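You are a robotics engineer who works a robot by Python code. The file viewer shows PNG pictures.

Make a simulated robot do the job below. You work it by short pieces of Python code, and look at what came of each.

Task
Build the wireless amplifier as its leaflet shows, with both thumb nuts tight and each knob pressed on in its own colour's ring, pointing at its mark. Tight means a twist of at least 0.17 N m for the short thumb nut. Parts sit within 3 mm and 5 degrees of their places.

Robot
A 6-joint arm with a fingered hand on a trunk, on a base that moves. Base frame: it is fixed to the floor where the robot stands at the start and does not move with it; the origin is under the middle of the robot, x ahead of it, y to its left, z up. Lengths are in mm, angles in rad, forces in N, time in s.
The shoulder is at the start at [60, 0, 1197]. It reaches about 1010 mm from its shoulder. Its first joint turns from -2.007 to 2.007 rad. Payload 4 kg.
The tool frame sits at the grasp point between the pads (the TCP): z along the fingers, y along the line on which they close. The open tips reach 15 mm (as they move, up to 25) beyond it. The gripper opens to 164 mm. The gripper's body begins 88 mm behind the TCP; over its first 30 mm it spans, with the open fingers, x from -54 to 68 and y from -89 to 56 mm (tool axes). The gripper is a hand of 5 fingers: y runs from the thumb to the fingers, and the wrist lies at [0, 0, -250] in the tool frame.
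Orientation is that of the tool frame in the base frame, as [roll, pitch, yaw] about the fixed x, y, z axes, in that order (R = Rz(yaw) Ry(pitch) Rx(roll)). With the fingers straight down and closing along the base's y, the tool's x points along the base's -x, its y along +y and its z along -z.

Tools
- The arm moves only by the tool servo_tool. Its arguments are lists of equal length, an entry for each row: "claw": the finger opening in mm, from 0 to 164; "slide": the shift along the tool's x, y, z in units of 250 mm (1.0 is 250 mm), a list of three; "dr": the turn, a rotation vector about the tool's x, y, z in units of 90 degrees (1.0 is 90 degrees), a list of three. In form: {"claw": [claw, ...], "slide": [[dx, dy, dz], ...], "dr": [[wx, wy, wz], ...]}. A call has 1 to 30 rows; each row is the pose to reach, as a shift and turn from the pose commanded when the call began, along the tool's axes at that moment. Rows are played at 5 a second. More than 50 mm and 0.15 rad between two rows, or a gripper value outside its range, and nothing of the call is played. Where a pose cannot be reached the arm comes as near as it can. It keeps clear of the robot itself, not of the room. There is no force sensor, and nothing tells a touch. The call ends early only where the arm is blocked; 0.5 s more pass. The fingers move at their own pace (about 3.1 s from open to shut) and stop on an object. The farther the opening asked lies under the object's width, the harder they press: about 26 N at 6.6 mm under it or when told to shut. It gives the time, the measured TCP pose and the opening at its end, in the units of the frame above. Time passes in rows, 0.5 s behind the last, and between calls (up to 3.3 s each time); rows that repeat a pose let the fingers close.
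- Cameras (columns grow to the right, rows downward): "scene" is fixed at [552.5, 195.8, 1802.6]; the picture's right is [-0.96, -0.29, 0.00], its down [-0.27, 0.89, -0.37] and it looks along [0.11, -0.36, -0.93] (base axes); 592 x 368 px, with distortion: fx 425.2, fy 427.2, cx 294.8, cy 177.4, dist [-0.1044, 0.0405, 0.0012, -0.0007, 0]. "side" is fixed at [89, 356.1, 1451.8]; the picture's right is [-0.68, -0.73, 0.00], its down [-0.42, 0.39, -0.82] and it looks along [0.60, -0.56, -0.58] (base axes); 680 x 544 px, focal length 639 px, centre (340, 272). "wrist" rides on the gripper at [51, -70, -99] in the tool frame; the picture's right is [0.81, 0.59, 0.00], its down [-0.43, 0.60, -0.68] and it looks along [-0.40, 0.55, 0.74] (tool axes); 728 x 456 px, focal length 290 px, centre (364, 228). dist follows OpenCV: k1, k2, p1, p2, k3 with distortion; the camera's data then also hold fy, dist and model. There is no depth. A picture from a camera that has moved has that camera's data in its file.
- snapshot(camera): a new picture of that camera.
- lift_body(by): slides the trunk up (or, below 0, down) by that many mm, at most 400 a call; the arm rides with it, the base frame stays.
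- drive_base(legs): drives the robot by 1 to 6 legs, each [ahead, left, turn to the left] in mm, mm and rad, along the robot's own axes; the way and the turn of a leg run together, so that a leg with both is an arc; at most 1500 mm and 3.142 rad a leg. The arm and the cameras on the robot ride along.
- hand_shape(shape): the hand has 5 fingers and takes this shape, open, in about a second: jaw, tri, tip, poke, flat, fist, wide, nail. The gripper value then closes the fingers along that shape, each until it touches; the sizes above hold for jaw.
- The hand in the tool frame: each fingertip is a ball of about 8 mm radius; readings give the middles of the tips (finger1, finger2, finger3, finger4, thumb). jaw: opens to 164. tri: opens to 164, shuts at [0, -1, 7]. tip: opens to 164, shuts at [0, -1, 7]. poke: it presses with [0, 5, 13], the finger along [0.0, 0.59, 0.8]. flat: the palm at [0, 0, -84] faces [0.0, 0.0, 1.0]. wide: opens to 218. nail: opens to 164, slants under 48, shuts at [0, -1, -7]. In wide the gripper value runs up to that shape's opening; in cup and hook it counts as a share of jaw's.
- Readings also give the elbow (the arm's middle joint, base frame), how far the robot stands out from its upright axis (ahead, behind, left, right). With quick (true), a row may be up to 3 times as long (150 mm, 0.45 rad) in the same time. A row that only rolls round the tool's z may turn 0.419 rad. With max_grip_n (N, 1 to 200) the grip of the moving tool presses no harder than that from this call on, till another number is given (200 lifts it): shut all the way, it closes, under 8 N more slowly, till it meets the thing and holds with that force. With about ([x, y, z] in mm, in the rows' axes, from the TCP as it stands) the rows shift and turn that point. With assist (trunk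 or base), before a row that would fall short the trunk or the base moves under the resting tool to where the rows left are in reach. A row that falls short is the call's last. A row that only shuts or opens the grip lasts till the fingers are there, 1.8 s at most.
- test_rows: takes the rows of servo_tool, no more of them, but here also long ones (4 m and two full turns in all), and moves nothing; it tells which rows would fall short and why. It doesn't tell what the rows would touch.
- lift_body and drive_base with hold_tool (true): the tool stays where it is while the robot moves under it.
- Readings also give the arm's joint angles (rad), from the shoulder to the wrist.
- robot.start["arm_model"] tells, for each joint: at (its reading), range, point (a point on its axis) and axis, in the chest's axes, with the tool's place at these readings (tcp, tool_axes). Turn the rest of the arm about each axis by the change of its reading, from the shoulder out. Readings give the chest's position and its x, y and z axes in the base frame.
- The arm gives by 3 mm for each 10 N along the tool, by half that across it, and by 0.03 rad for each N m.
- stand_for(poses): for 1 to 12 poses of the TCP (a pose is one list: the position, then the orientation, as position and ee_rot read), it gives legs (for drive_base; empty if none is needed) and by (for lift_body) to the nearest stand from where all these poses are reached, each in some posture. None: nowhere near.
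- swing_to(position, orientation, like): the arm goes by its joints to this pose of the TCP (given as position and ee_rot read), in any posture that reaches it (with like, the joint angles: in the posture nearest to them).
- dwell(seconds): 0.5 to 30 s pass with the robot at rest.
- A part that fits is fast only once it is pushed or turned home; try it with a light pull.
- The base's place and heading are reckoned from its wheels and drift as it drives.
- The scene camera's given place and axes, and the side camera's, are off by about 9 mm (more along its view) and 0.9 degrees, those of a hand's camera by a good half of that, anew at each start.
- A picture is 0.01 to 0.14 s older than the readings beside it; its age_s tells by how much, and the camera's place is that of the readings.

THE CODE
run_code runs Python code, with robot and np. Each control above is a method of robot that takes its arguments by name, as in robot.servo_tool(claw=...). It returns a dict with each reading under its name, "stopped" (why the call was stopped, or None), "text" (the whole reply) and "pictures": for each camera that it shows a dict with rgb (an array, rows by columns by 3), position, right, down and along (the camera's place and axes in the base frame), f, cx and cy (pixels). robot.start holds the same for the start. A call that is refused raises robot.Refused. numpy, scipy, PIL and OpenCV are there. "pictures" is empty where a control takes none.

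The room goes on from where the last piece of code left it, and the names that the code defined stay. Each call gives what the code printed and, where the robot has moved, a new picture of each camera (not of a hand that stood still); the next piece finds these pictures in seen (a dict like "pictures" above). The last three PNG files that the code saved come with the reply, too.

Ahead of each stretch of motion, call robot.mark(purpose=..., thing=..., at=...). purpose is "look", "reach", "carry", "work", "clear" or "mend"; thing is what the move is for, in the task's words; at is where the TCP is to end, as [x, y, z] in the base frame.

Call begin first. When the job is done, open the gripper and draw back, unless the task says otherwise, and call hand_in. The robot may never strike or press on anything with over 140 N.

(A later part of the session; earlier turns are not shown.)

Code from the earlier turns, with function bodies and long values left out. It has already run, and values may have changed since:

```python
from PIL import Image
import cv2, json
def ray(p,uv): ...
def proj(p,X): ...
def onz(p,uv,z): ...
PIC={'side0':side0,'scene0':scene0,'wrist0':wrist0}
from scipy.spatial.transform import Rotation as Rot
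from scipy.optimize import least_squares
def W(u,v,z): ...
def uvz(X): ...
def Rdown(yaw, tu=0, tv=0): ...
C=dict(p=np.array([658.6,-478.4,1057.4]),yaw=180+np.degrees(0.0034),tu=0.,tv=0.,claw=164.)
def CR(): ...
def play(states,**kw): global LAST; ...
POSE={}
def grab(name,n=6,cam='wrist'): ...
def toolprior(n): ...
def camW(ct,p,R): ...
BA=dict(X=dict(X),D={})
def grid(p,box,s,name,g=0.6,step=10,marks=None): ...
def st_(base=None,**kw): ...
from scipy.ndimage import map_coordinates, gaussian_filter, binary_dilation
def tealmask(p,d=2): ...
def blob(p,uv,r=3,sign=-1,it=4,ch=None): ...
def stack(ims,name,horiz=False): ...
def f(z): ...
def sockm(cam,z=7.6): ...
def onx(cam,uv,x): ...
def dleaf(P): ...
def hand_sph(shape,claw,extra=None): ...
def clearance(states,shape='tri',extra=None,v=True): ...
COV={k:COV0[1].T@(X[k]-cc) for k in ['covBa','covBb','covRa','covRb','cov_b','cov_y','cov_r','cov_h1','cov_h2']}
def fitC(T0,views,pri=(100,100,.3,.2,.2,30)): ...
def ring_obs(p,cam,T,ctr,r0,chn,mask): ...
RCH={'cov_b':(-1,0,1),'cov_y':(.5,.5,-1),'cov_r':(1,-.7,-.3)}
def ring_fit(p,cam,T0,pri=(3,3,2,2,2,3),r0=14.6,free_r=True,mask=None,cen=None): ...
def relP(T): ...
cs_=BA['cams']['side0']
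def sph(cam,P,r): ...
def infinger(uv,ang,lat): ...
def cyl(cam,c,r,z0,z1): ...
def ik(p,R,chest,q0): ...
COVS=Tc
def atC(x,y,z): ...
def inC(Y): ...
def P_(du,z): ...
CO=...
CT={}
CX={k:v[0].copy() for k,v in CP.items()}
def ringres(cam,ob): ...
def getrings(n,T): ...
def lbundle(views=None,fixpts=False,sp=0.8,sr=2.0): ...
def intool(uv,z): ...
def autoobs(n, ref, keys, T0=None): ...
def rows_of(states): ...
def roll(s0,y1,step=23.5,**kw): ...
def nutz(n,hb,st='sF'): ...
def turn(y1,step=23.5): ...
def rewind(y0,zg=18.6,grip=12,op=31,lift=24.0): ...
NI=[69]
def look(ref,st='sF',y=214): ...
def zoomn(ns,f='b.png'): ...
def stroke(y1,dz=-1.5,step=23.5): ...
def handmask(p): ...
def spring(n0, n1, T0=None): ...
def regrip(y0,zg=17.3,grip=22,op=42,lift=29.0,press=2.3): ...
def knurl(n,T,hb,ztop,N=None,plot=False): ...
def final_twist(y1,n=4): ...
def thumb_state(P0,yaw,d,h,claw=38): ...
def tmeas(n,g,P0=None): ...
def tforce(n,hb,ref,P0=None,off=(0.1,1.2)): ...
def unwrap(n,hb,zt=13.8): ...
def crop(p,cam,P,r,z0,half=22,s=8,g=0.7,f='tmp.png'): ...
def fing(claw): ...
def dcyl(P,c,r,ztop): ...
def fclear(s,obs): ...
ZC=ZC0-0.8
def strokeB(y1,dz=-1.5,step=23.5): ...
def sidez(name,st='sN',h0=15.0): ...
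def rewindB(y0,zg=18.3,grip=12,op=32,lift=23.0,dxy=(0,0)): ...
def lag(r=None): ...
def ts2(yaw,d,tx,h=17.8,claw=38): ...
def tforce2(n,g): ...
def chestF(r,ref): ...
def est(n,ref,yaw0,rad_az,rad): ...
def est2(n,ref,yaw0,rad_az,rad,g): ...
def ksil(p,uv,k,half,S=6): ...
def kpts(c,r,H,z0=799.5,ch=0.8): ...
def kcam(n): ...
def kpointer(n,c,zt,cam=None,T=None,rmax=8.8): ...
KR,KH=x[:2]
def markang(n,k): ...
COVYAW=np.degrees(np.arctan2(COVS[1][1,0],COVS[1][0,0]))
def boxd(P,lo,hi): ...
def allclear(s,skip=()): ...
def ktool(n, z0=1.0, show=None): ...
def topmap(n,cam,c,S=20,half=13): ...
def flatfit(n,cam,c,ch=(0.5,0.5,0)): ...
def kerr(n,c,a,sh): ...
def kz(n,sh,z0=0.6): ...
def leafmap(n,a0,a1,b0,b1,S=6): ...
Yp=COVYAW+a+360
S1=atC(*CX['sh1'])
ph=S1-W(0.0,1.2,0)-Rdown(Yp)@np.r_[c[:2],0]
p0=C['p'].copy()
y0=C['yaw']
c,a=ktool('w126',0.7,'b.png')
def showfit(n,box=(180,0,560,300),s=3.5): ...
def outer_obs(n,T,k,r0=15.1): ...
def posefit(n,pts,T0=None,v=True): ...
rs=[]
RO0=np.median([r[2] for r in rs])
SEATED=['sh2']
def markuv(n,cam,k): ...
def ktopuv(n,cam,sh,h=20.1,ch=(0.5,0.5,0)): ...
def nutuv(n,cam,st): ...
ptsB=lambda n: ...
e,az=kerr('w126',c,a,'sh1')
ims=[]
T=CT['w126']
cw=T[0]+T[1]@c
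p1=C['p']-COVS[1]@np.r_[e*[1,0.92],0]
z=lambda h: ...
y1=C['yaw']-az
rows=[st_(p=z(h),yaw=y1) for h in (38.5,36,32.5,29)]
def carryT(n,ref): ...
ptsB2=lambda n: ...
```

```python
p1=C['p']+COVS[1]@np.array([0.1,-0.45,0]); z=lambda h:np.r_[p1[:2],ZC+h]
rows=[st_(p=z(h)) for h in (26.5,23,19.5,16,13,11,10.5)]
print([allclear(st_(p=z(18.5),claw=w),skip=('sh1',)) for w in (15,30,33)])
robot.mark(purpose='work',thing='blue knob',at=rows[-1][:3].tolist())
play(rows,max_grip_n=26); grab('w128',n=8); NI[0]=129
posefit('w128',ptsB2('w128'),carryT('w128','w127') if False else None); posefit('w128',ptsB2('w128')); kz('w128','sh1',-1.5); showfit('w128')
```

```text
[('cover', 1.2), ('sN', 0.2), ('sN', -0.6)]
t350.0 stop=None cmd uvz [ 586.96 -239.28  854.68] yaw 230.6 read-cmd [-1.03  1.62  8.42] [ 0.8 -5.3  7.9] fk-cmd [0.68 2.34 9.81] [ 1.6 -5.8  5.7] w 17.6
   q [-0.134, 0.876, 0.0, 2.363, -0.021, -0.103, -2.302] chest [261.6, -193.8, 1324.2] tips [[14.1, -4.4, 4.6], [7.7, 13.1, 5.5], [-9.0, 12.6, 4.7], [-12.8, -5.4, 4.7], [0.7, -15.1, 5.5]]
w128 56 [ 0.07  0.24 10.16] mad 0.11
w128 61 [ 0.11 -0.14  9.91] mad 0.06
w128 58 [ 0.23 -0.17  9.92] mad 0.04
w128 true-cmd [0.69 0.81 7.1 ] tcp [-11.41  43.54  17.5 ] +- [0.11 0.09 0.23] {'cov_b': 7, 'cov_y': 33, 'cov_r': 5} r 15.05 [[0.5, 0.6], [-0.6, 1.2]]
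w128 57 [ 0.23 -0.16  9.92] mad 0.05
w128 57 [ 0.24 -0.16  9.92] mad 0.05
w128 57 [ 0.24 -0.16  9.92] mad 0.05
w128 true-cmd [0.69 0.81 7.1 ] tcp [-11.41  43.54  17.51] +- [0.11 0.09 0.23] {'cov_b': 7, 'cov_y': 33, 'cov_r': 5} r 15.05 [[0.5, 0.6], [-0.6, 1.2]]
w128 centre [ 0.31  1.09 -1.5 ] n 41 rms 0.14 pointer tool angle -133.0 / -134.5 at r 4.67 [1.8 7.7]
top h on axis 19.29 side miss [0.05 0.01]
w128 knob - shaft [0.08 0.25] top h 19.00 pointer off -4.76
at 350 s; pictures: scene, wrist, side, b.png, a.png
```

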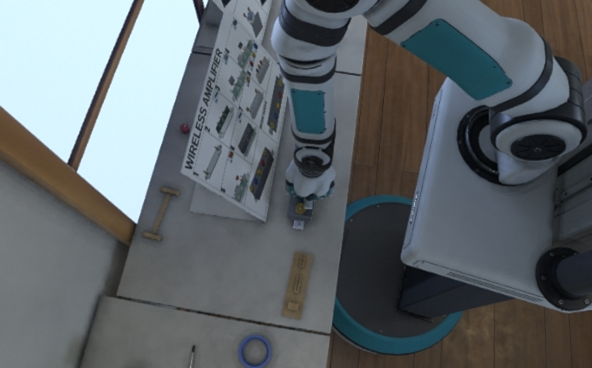

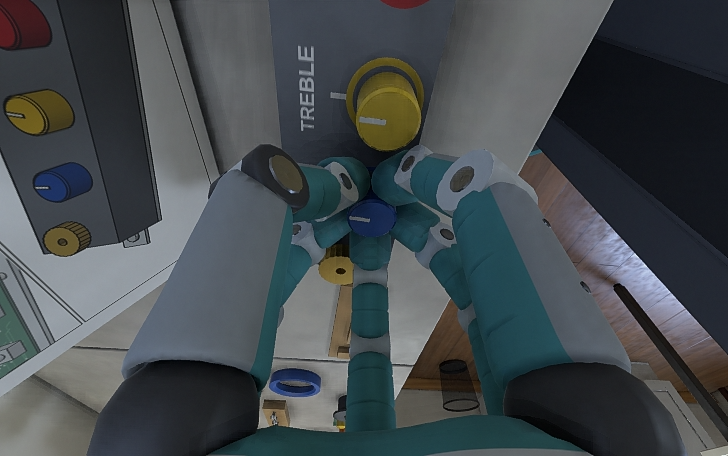

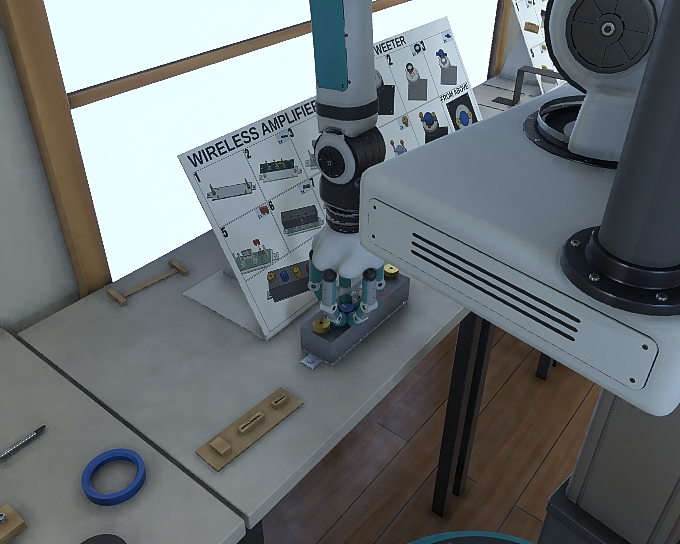

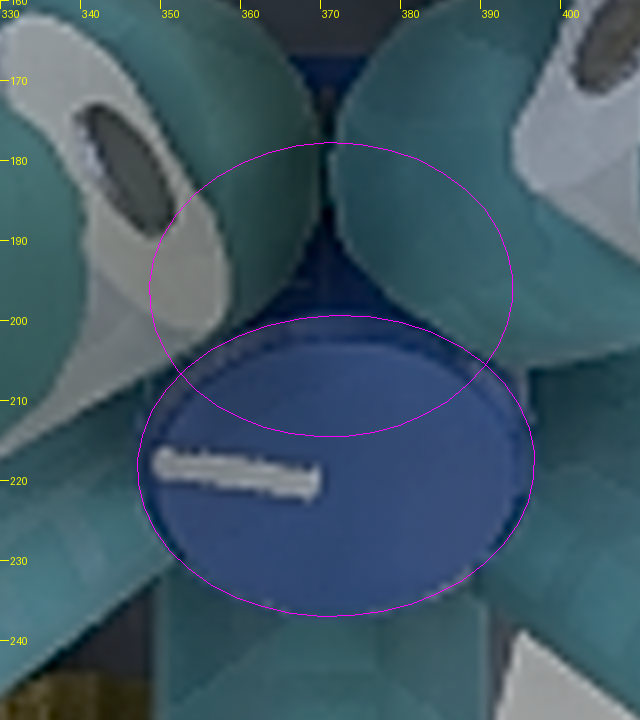

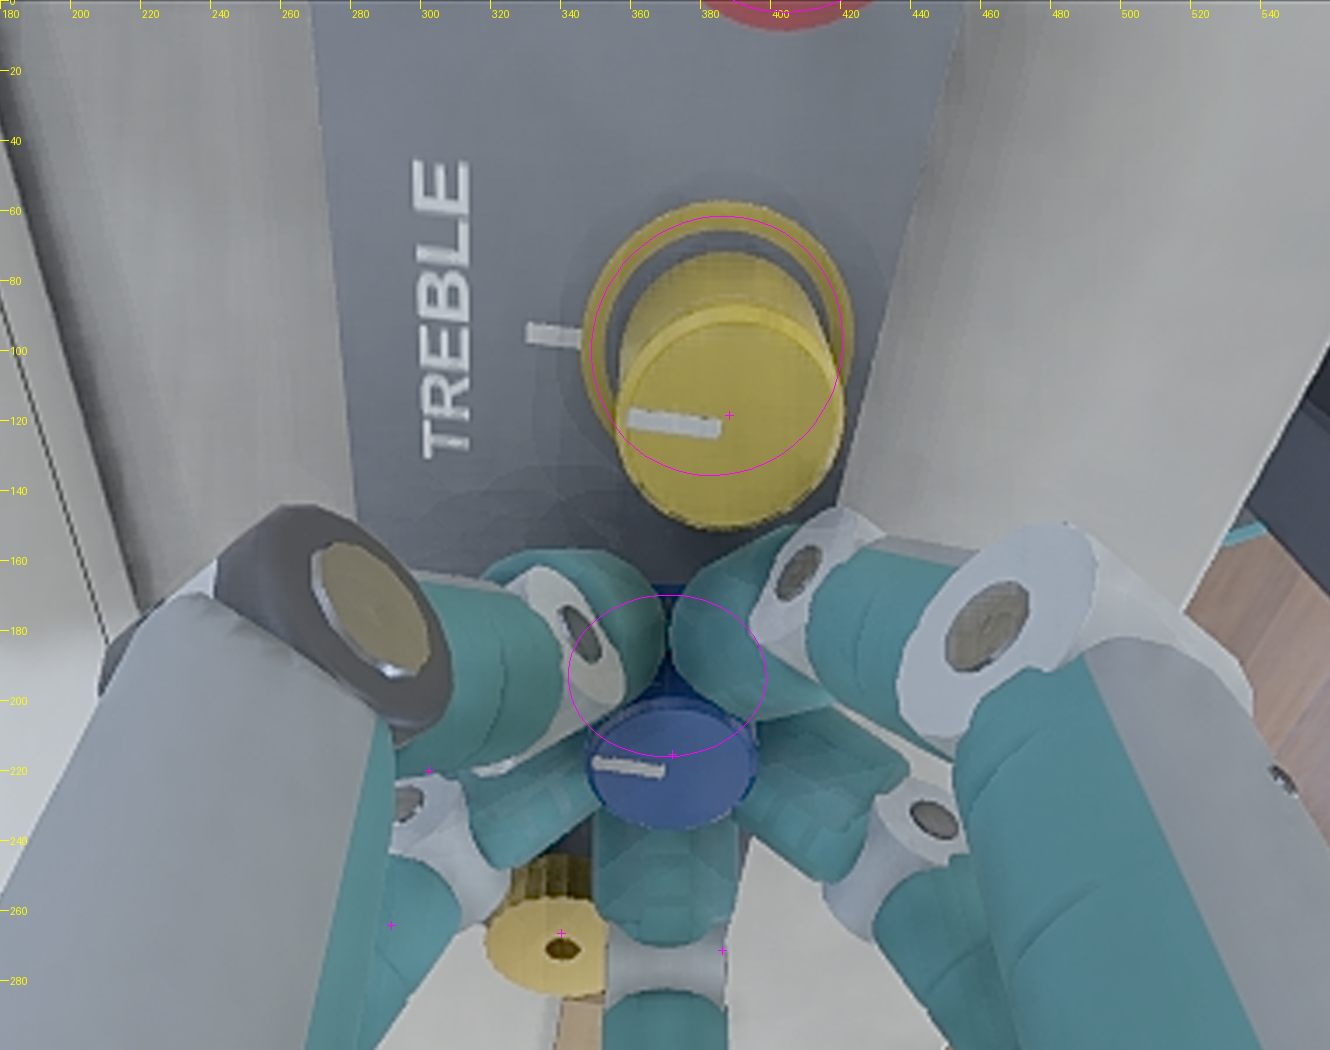

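```python
y1=C['yaw']+4.3
rows=[st_(p=z(14.5)),st_(p=z(18),yaw=y1-2.5),st_(p=z(18.5),yaw=y1)]
robot.mark(purpose='work',thing='blue knob',at=rows[-1][:3].tolist())
play(rows); grab('w129',n=8); NI[0]=130
posefit('w129',ptsB2('w129')); posefit('w129',ptsB2('w129')); kz('w129','sh1',-0.5)
ims=[]
for n in ('w127','w128','w129'): grid(PIC[n],(342,196,400,240),8,'a.png',g=0.7); ims.append(Image.open('a.png').copy())
stack(ims,'a.png',True)
print([kpointer(n,atC(*CX['sh2']),COVS[0][2]+20.3)[0].round(2) for n in ('w126','w127','w128','w129')])
```

```text
t351.1 stop=None cmd uvz [ 586.96 -239.28  862.68] yaw 234.9 read-cmd [-0.17  2.01  0.72] [-2.1 -2.9  1.9] fk-cmd [-1.34  2.63  1.48] [-2.  -3.2  2.8] w 17.5
   q [-0.136, 0.871, 0.0, 2.368, 0.01, -0.101, -2.403] chest [261.5, -193.3, 1322.8] tips [[14.9, -2.6, 4.7], [7.1, 13.7, 5.0], [-9.0, 11.9, 5.0], [-12.7, -6.5, 4.7], [0.7, -15.1, 5.5]]
w129 37 [-0.23  0.25 10.24] mad 0.14
w129 45 [-0.26  0.15  9.99] mad 0.02
w129 61 [ 0.06 -0.12 10.  ] mad 0.06
w129 true-cmd [0.77 0.66 0.57] tcp [-11.33  43.39  18.97] +- [0.11 0.08 0.2 ] {'cov_b': 8, 'cov_y': 33, 'cov_r': 9} r 15.04 [[0.1, 0.5], [-0.4, 0.3]]
w129 60 [ 0.1  -0.14  9.99] mad 0.06
w129 60 [ 0.11 -0.15  9.99] mad 0.06
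w129 60 [ 0.11 -0.15  9.99] mad 0.06
w129 true-cmd [0.77 0.66 0.56] tcp [-11.33  43.4   18.97] +- [0.11 0.08 0.2 ] {'cov_b': 8, 'cov_y': 33, 'cov_r': 9} r 15.04 [[0.1, 0.5], [-0.4, 0.3]]
w129 centre [ 0.19  1.35 -0.5 ] n 41 rms 0.14 pointer tool angle -129.1 / -129.8 at r 4.74 [1.8 7.5]
top h on axis 19.82 side miss [0.03 0.01]
w129 knob - shaft [-0.01  0.27] top h 19.46 pointer off -4.65
[np.float64(7.84), np.float64(7.77), np.float64(8.15), np.float64(7.68)]
at 351 s; pictures: scene, wrist, side, b.png, a.png
```

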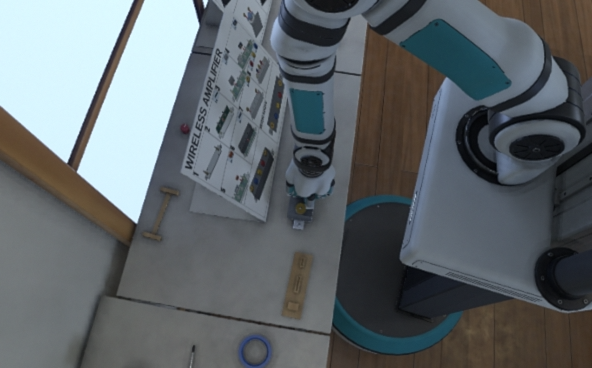

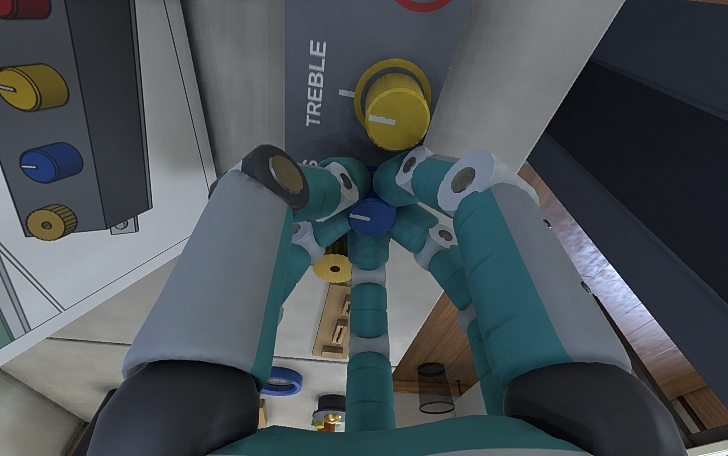

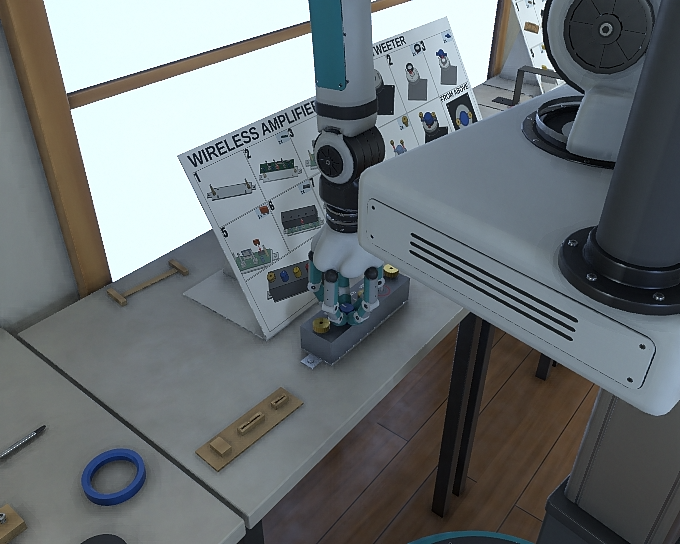

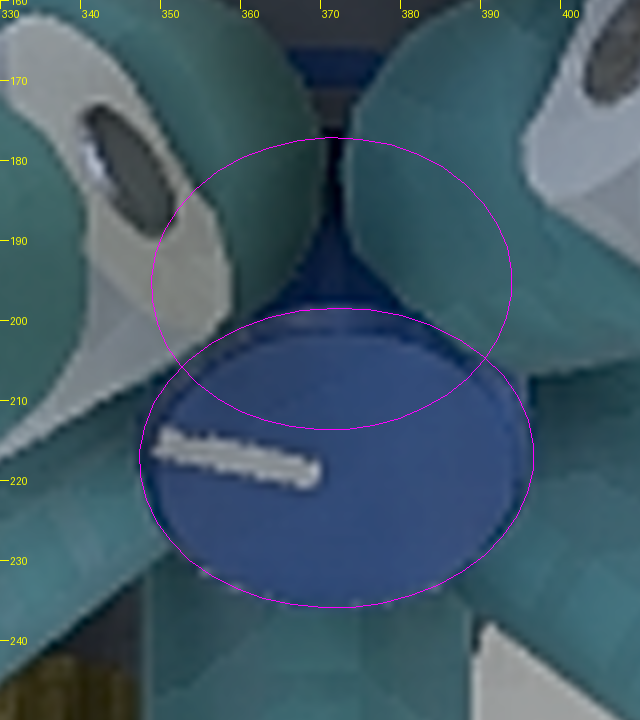

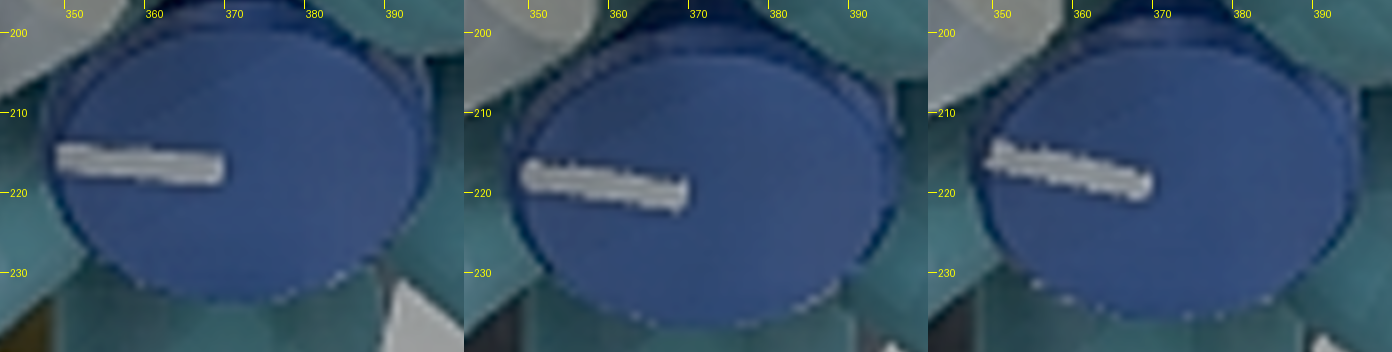

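```python
y0=C['yaw']
print([allclear(st_(p=z(19.3),yaw=y0+d,claw=15),skip=('sh1',)) for d in (4,8,12,16,20)])
rows=[st_(p=z(19.3),yaw=y0+4),st_(p=z(19.3),yaw=y0+8)]
robot.mark(purpose='mend',thing='blue knob',at=rows[-1][:3].tolist())
play(rows); lag(); grab('w130',n=8); NI[0]=131
posefit('w130',ptsB2('w130'),carryT('w130','w129')); kz('w130','sh1',-0.3)
print([kpointer(n,atC(*CX['sh2']),COVS[0][2]+20.3)[0].round(2) for n in ('w130',)])
```

```text
[('sh2', -1.0), ('sh2', -2.4), ('sh2', -3.5), ('sh2', -4.3), ('sh2', -4.8)]
t351.9 stop=None cmd uvz [ 586.96 -239.28  863.48] yaw 242.9 read-cmd [-0.32  1.63  0.02] [-0.4 -9.5 -2.8] fk-cmd [-2.29  2.11  0.66] [-0.5 -5.9 -2.9] w 17.2
   q [-0.134, 0.871, 0.0, 2.372, 0.0, -0.108, -2.529] chest [261.5, -193.5, 1322.8] tips [[15.1, -2.6, 5.3], [5.3, 14.7, 4.3], [-11.0, 11.1, 5.0], [-13.4, -6.8, 5.4], [0.1, -13.4, 6.6]]
lag [ -8. -16.  -9.  -9.  -0.] R [15.3 15.6 15.6 15.  13.4]
w130 51 [ 0.03 -0.06  9.97] mad 0.04
w130 56 [ 0.17 -0.06 10.03] mad 0.03
w130 54 [ 0.17 -0.06 10.03] mad 0.04
w130 true-cmd [0.69 0.29 0.39] tcp [-11.42  43.02  19.59] +- [0.11 0.07 0.18] {'cov_b': 10, 'cov_y': 34, 'cov_r': 17} r 15.04 [[0.3, 0.4], [-0.2, -0.4]]
w130 centre [-0.34  1.59 -0.3 ] n 41 rms 0.14 pointer tool angle -121.4 / -122.1 at r 4.57 [1.8 7.8]
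top h on axis 20.30 side miss [0.02 0.01]
w130 knob - shaft [-0.02  0.33] top h 19.88 pointer off -4.66
[np.float64(7.34)]
at 352 s; pictures: scene, wrist, side, b.png
```

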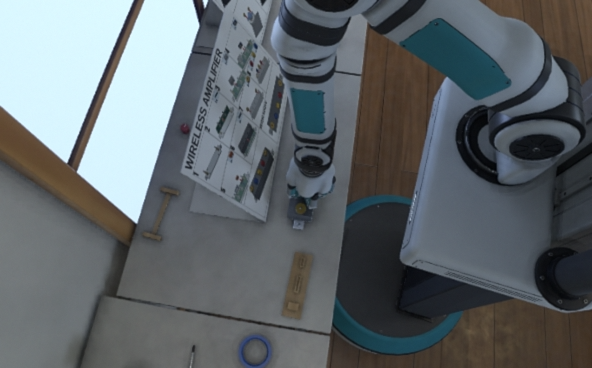

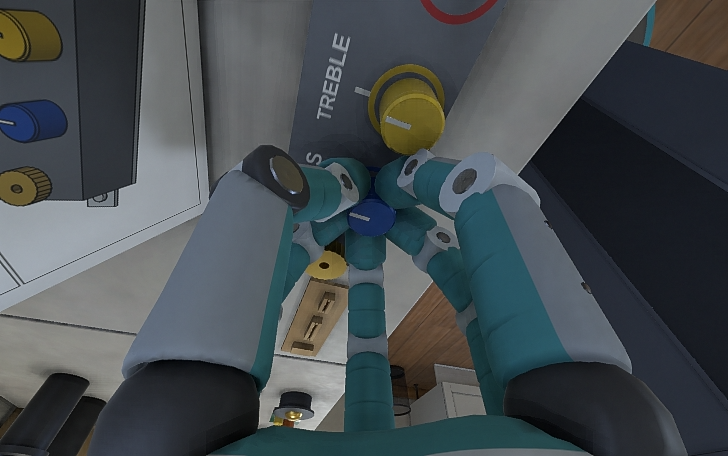

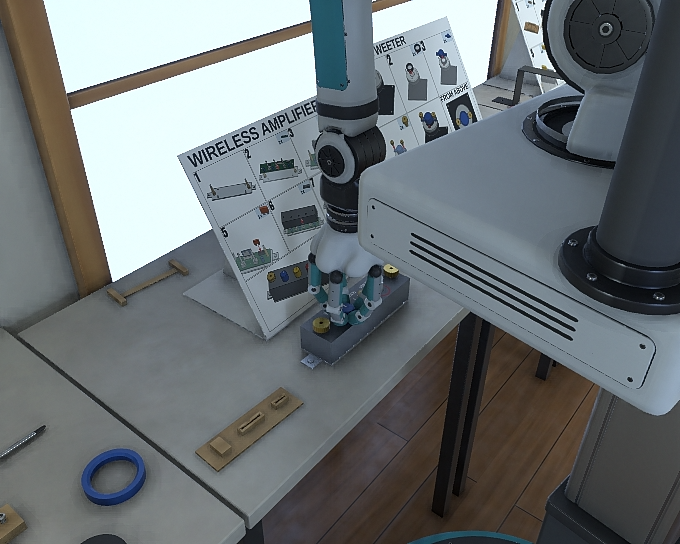

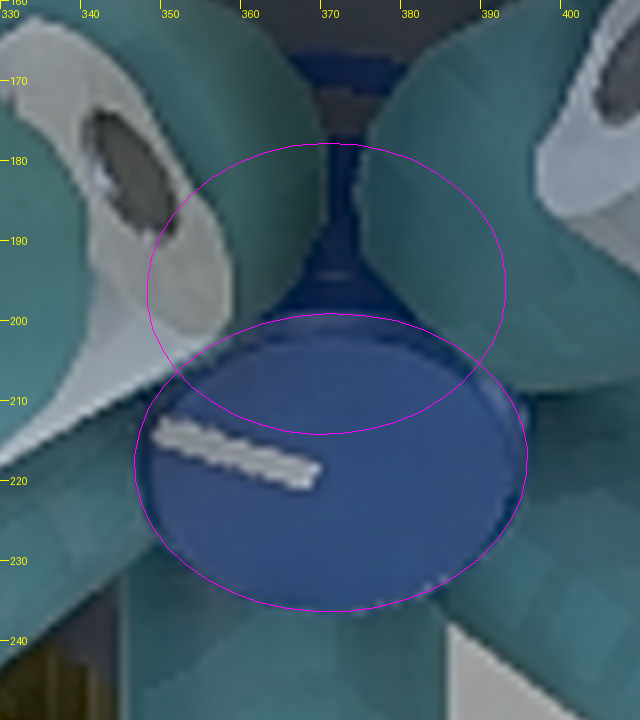

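```python
rows=[st_(p=z(20),yaw=236),st_(p=z(22),yaw=231.5),st_(p=z(25),yaw=231.5),st_(p=z(27.5),yaw=231.5)]
robot.mark(purpose='mend',thing='blue knob',at=rows[-1][:3].tolist())
play(rows); lag(); grab('w131',n=8); NI[0]=132
posefit('w131',ptsB2('w131')); posefit('w131',ptsB2('w131')); kz('w131','sh1',0.5); showfit('w131')
```

```text
t353.0 stop=None cmd uvz [ 586.96 -239.28  871.68] yaw 231.5 read-cmd [ 0.41  1.83 -2.58] [-1.6 -8.4  0.7] fk-cmd [-1.51  0.71 -1.17] [-1.1 -9.5  1.6] w 17.2
   q [-0.138, 0.852, 0.0, 2.384, 0.014, -0.105, -2.344] chest [262.8, -195.7, 1323.8] tips [[15.4, -4.8, 7.2], [9.1, 13.3, 5.5], [-7.2, 13.1, 4.8], [-12.7, -4.4, 4.9], [0.7, -14.4, 5.6]]
lag [-1. -2.  7. -1. -3.] R [16.1 16.1 14.9 13.4 14.4]
w131 28 [-0.58  0.33 10.19] mad 0.11
w131 28 [ 0.19  0.16 10.3 ] mad 0.22
w131 35 [-0.64 -0.02 10.44] mad 0.06
w131 true-cmd [ 0.64  0.36 -2.5 ] tcp [-11.47  43.09  24.91] +- [0.11 0.1  0.35] {'cov_y': 33, 'cov_r': 5} r 15.04 [[-1.5, -0.1], [-0.2, -0.3]]
w131 37 [-0.59 -0.09 10.46] mad 0.04
w131 37 [-0.59 -0.1  10.46] mad 0.04
w131 37 [-0.59 -0.1  10.46] mad 0.04
w131 true-cmd [ 0.65  0.36 -2.52] tcp [-11.46  43.1   24.88] +- [0.11 0.1  0.35] {'cov_y': 33, 'cov_r': 5} r 15.04 [[-1.7, -0.2], [-0.2, -0.2]]
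w131 centre [0.69 1.6  0.5 ] n 41 rms 0.14 pointer tool angle -132.6 / -128.7 at r 4.71 [1.9 7.7]
top h on axis 24.40 side miss [-0.65 -0.1 ]
w131 knob - shaft [-0.57 -0.11] top h 24.37 pointer off -4.66
at 353 s; pictures: scene, wrist, side, b.png, a.png
```

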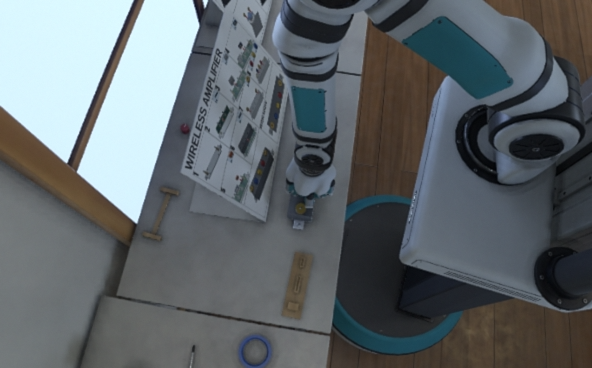

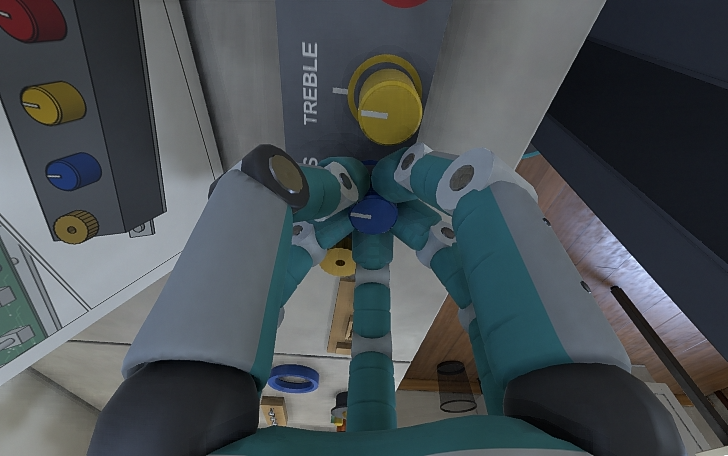

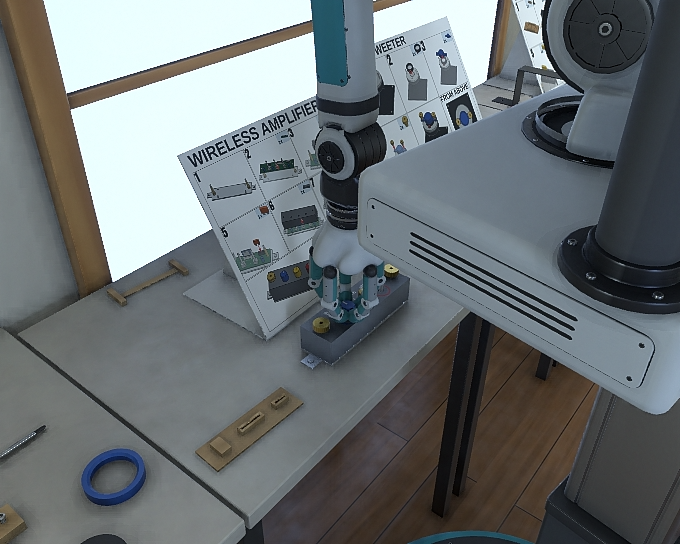

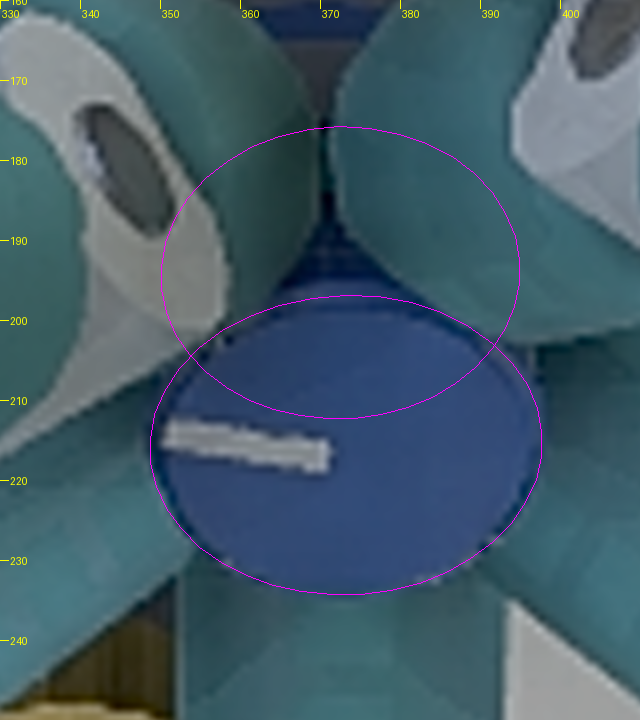

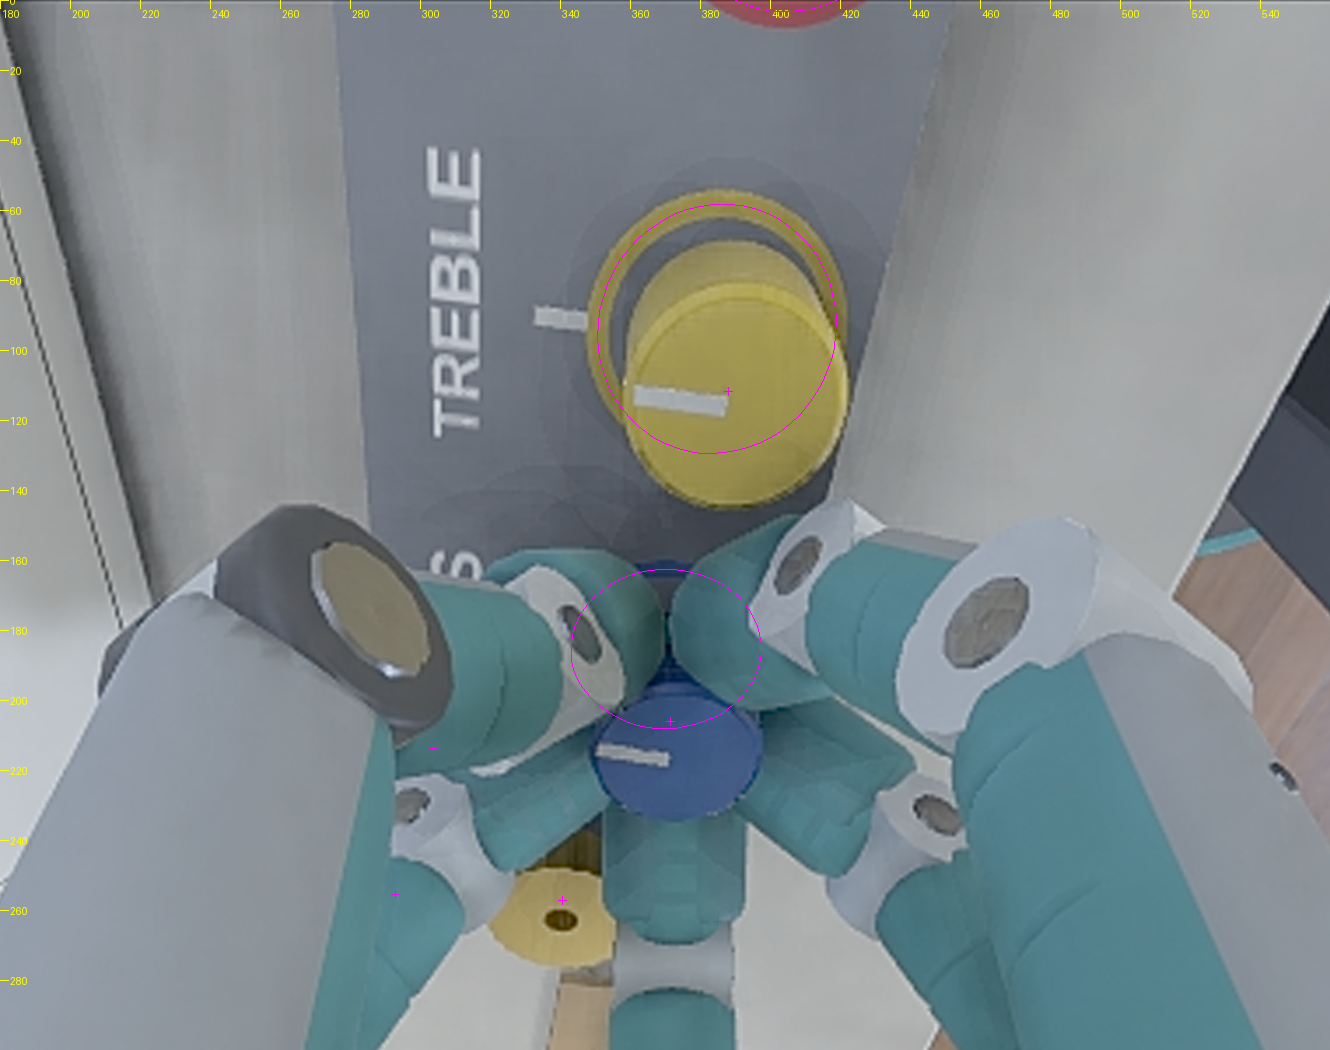

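```python
rows=[st_(p=z(29.5)),st_(p=z(31.5))]
robot.mark(purpose='mend',thing='blue knob',at=rows[-1][:3].tolist())
play(rows); lag(); grab('w132',n=8); NI[0]=133
ptsB3=lambda n:(lambda cam:[(np.r_[CX['sN'][:2],13.6],u,0.5) for u in [nutuv(n,cam,'sN')] if np.isfinite(u).all() and np.linalg.norm(u-proj(cam,atC(*CX['sN'][:2],13.6)))<3]+[(COV['cov_y']+[18.0,0,0],markuv(n,cam,'cov_y'),0.5)])
posefit('w132',ptsB3('w132')); posefit('w132',ptsB3('w132')); kz('w132','sh1',0.8); ktopuv('w132',kcam('w132'),'sh2'); showfit('w132')
```

```text
t353.9 stop=None cmd uvz [ 586.96 -239.28  875.68] yaw 231.5 read-cmd [-1.26  1.45  1.32] [ -2.8 -10.    3.7] fk-cmd [-2.01  2.23  0.08] [ -1.6 -10.3   3.7] w 17.0
   q [-0.138, 0.829, 0.0, 2.396, 0.019, -0.094, -2.351] chest [262.0, -194.1, 1322.1] tips [[10.2, -10.2, 4.3], [11.6, 10.0, 5.5], [-6.8, 14.8, 6.0], [-14.0, -1.1, 5.8], [-0.6, -14.2, 6.7]]
lag [27. 13. 11. 14.  2.] R [14.4 15.3 16.3 14.  14.2]
w132 true-cmd [-0.21  0.68  0.2 ] tcp [-12.32  43.42  31.61] +- [0.12 0.12 0.29] {'cov_b': 7, 'cov_y': 33} r 15.04 [[0.0, -0.2], [1.8, 0.3]]
w132 true-cmd [-0.21  0.68  0.2 ] tcp [-12.32  43.42  31.6 ] +- [0.12 0.12 0.29] {'cov_b': 7, 'cov_y': 33} r 15.04 [[0.0, -0.2], [1.7, 0.3]]
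w132 centre [-4.46  1.72  0.8 ] n 41 rms 0.21 pointer tool angle -124.1 / -133.4 at r 5.53 [1.8 6.6]
top h on axis 34.87 side miss [2.58 0.28]
w132 knob - shaft [2.29 3.79] top h 30.81 pointer off -12.96
w132 42 [-0.12  0.2  10.34] mad 0.12
at 354 s; pictures: scene, wrist, side, b.png, a.png
```

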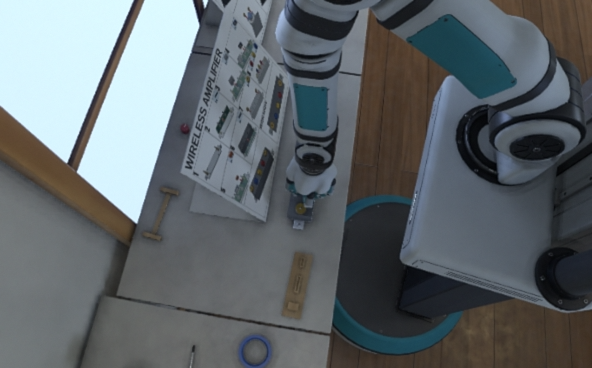

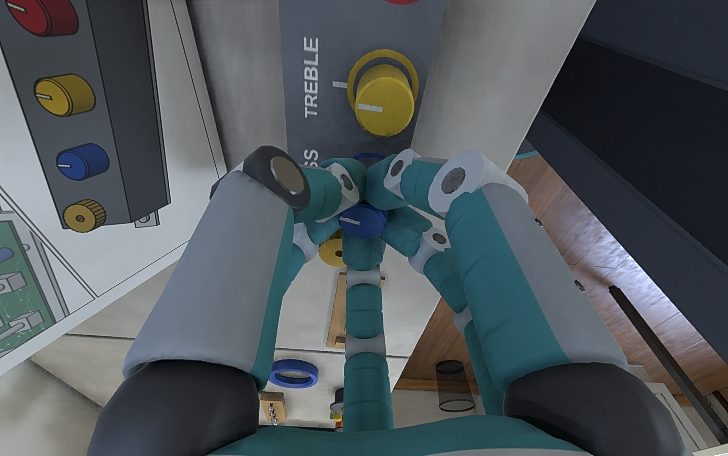

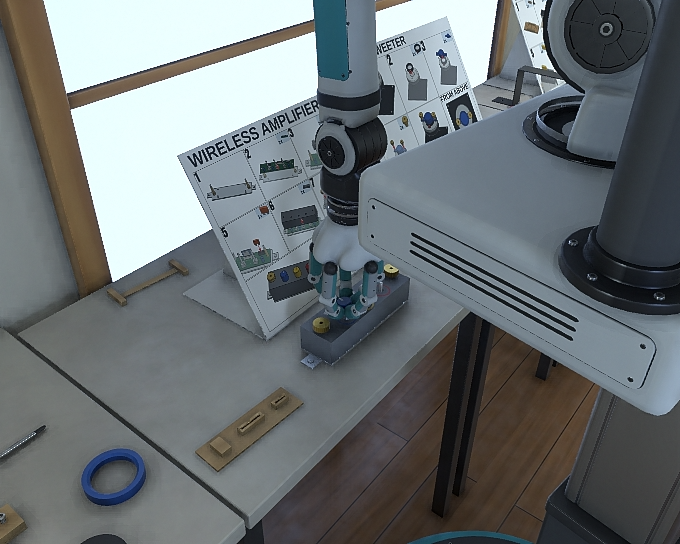

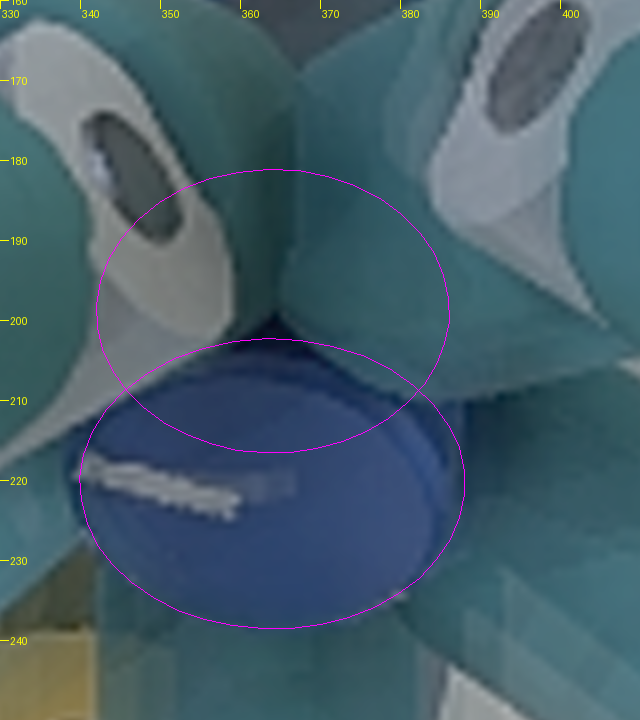

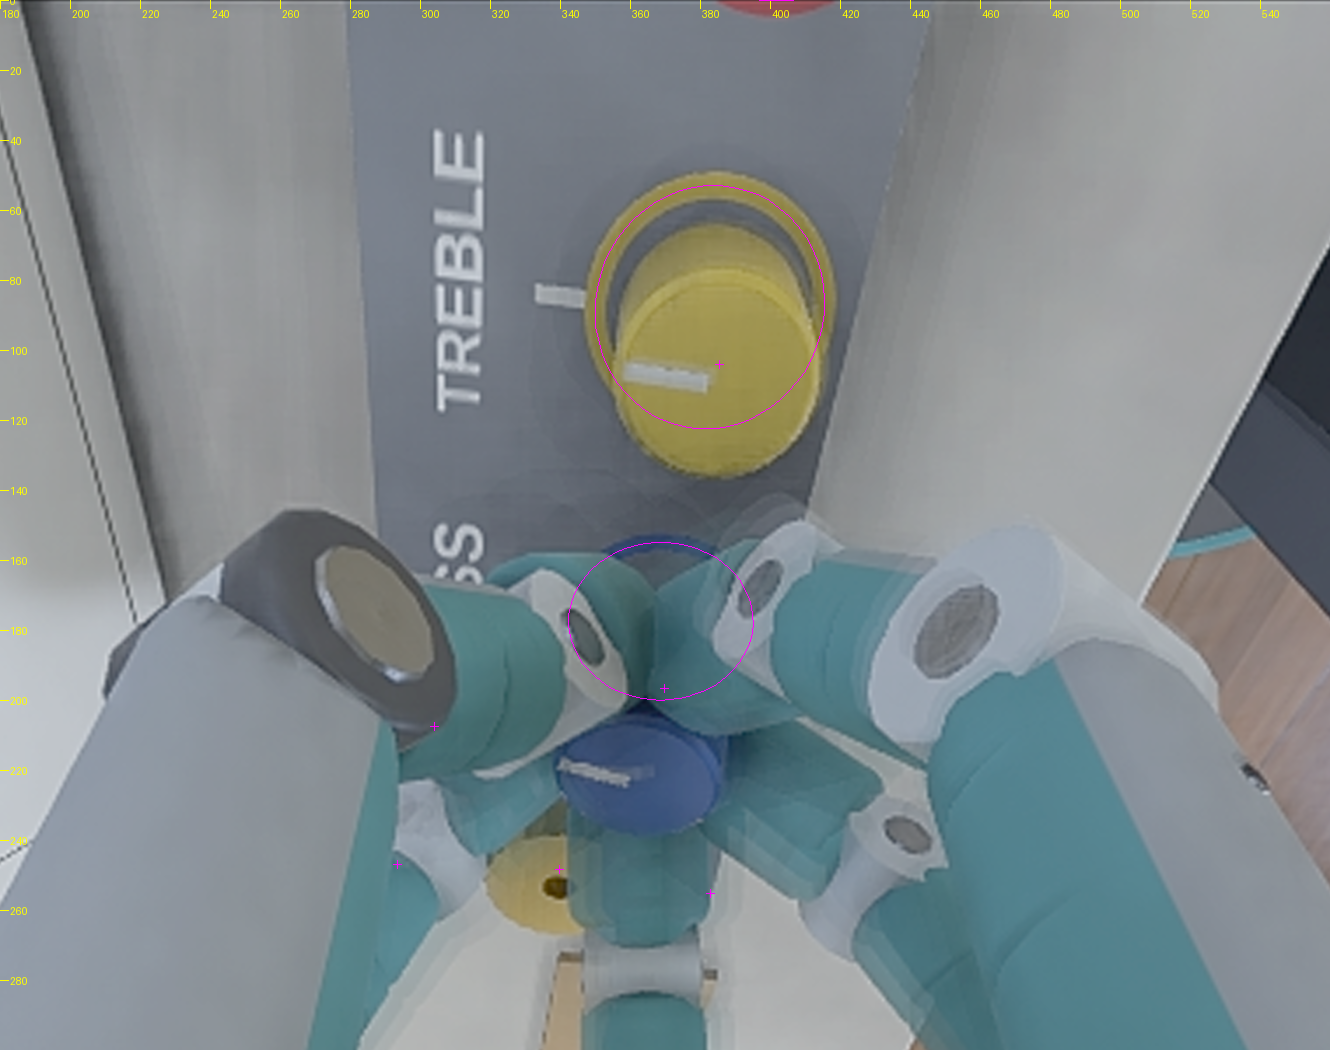

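```python
grab('w133',n=6); grab('s133',n=10,cam='side'); NI[0]=134
posefit('w133',ptsB3('w133'),CT['w132']); ktopuv('w133',kcam('w133'),'sh2')
grid(PIC['w133'],(290,140,430,270),8,'a.png',g=0.55); grid(PIC['s133'],(320,280,380,335),16,'b.png',g=0.55,marks=[proj(cs_,atC(*CX['sh1'][:2],h)) for h in (0,16,20,31)]+[proj(cs_,atC(*CX['sh2'][:2],20))])
```

```text
w133 true-cmd [-0.24  0.67  0.15] tcp [-12.35  43.41  31.56] +- [0.11 0.12 0.28] {'cov_b': 9, 'cov_y': 33} r 15.04 [[0.1, -0.2], [1.6, 0.3]]
w133 40 [-0.15  0.16 10.34] mad 0.10
at 354 s; pictures: a.png, b.png
```

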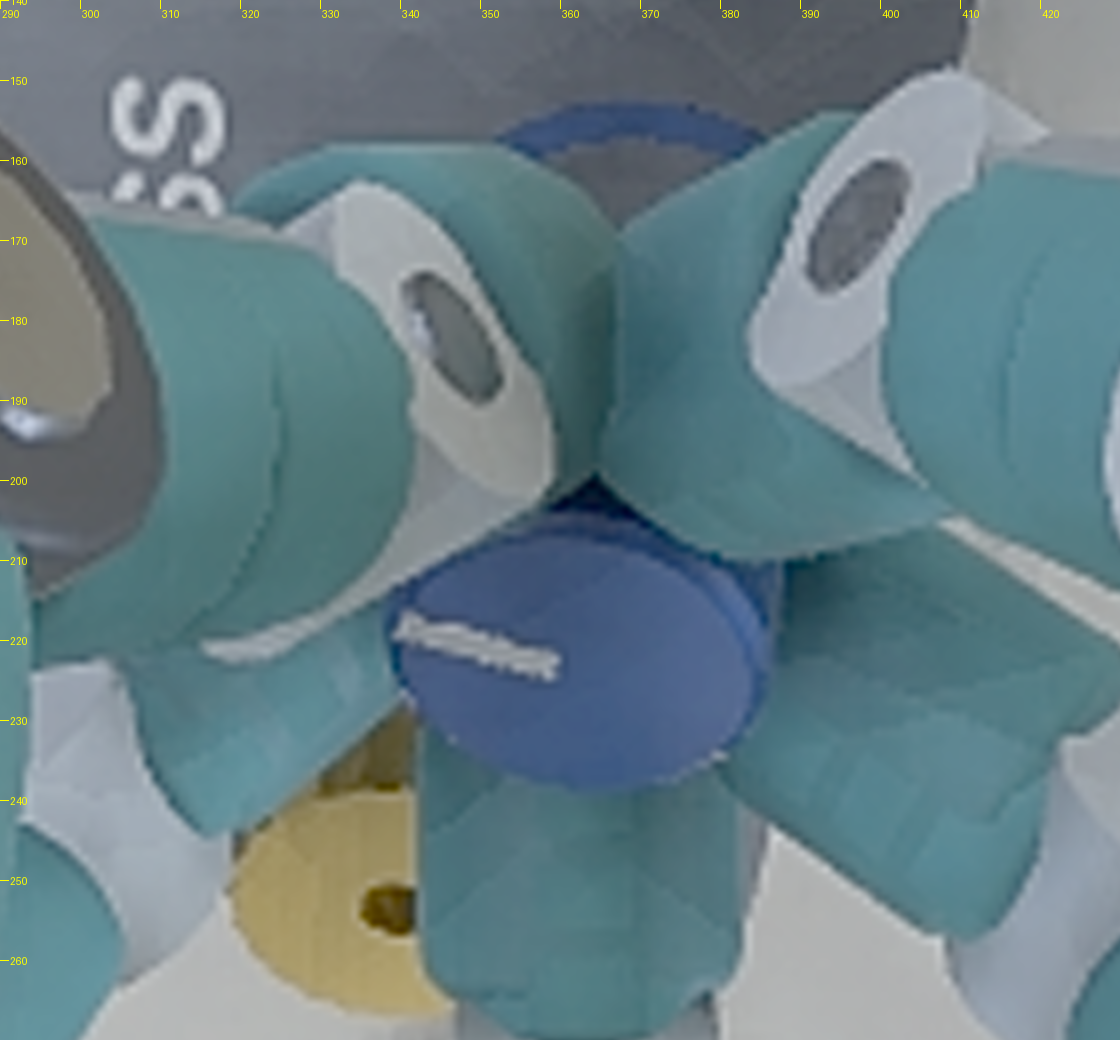

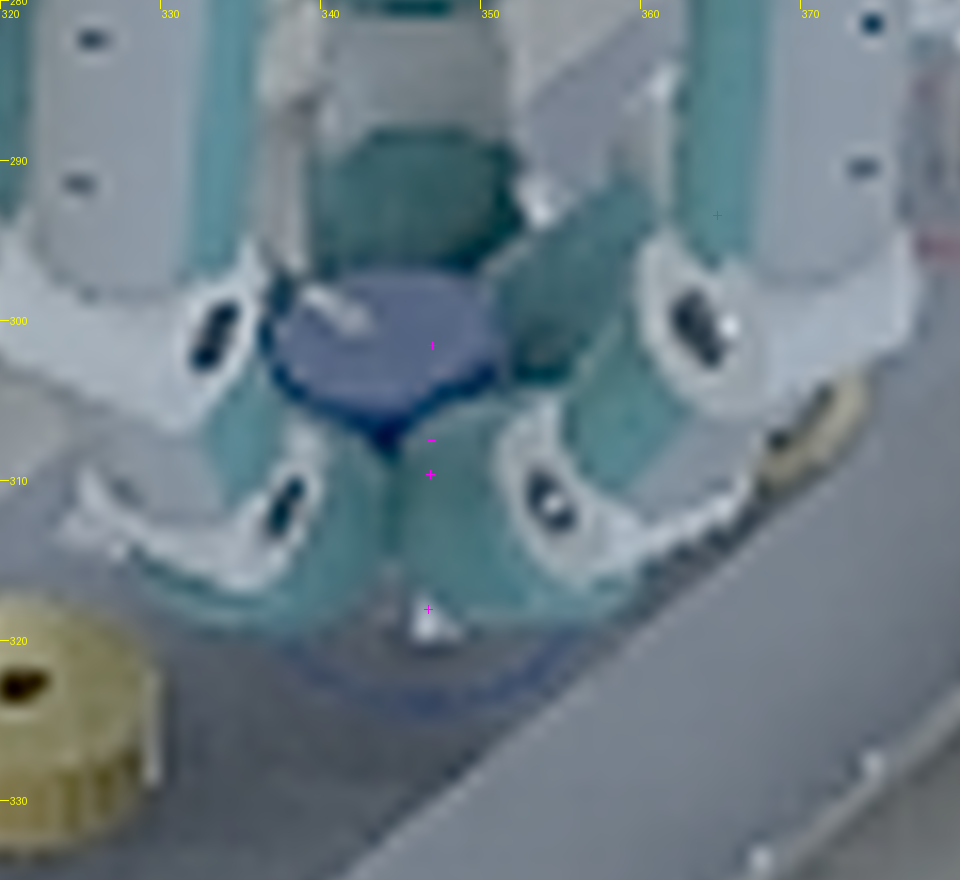

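```python
def edge_pts(n,c0,chf,r0,r1,na=72,thr=0.5,minc=0.2):
    rgb=PIC[n]['rgb'].astype(float); g=chf(rgb); out=[]
    for a in np.linspace(0,2*np.pi,na,endpoint=False):
        rr=np.arange(r0,r1,0.05); uv=np.array(c0)+np.outer(rr,[np.cos(a),0.72*np.sin(a)]); v=map_coordinates(g,[uv[:,1]-.5,uv[:,0]-.5],order=3); d=-np.gradient(v); i=d.argmax()
        if 0<i<len(rr)-1: out.append([*uv[i],d[i]])
    return np.array(out)
EW=edge_pts('w133',(361.5,222.5),lambda r:r[...,2]-0.4*r[...,1]+0.3*r[...,0],18.5,27); ES=edge_pts('s133',(344.3,301.2),lambda r:r[...,2]+r[...,0]-r[...,1],5,9,36)
camw=kcam('w133')
def kframe(x): return atC(*x[:3]),COVS[1]@Rot.from_rotvec([x[3],x[4],0]).as_matrix()
def rad(cam,uv,c,R):
    o,d=ray(cam,uv); n_=R[:,2]; P=o+d*((c-o)@n_)/(d@n_); return np.linalg.norm(P-c)
def f_(x):
    c,R=kframe(x); return np.r_[[(rad(camw,u,c,R)-10.07)/0.12 for u in EW[:,:2]],[(rad(cs_,u,c,R)-10.07)/0.6 for u in ES[:,:2]]]
s=least_squares(f_,[-9,47,31,-0.15,0.15],loss='cauchy'); x=s.x; c,R=kframe(x); ax=COVS[1].T@R[:,2]
print(x,np.sqrt(np.diag(np.linalg.inv(s.jac.T@s.jac))),'tilt %.1f'%np.degrees(np.arccos(ax[2])),'axis',ax,'bottom centre',x[:3]-ax*17.3,'at h16',x[:3]-ax*(x[2]-16)/ax[2],CX['sh1'])
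t=np.linspace(0,2*np.pi,60); circ=lambda r,dz:c+np.outer(np.cos(t),R[:,0]*r)+np.outer(np.sin(t),R[:,1]*r)-dz*R[:,2]
grid(PIC['w133'],(320,170,410,260),9,'a.png',g=0.55,marks=[proj(camw,circ(10.07,0)),proj(camw,circ(10.95,1.0)),proj(camw,circ(10.95,17.3))]+list(EW[:,:2]))
grid(PIC['s133'],(325,285,370,325),16,'b.png',g=0.55,marks=[proj(cs_,circ(10.07,0)),proj(cs_,circ(10.95,17.3))]+list(ES[:,:2]))
ims=[]
for n in ('w127','w131','w133'): ims.append(crop(PIC[n],kcam(n),atC(*CX['sh2'][:2],20.1-0.9),KR,COVS[0][2]+2.8,half=46,s=5,f='c.png'))
stack(ims,'c.png',True)
```

```text
[-9.58 46.63 32.23  0.02  0.01] [0.05 0.11 0.12 0.01 0.01] tilt 1.2 axis [ 0.01 -0.02  1.  ] bottom centre [-9.69 46.97 14.93] at h16 [-9.68 46.95 16.  ] [-12.4   43.88  15.95]
at 354 s; pictures: a.png, b.png, c.png
```

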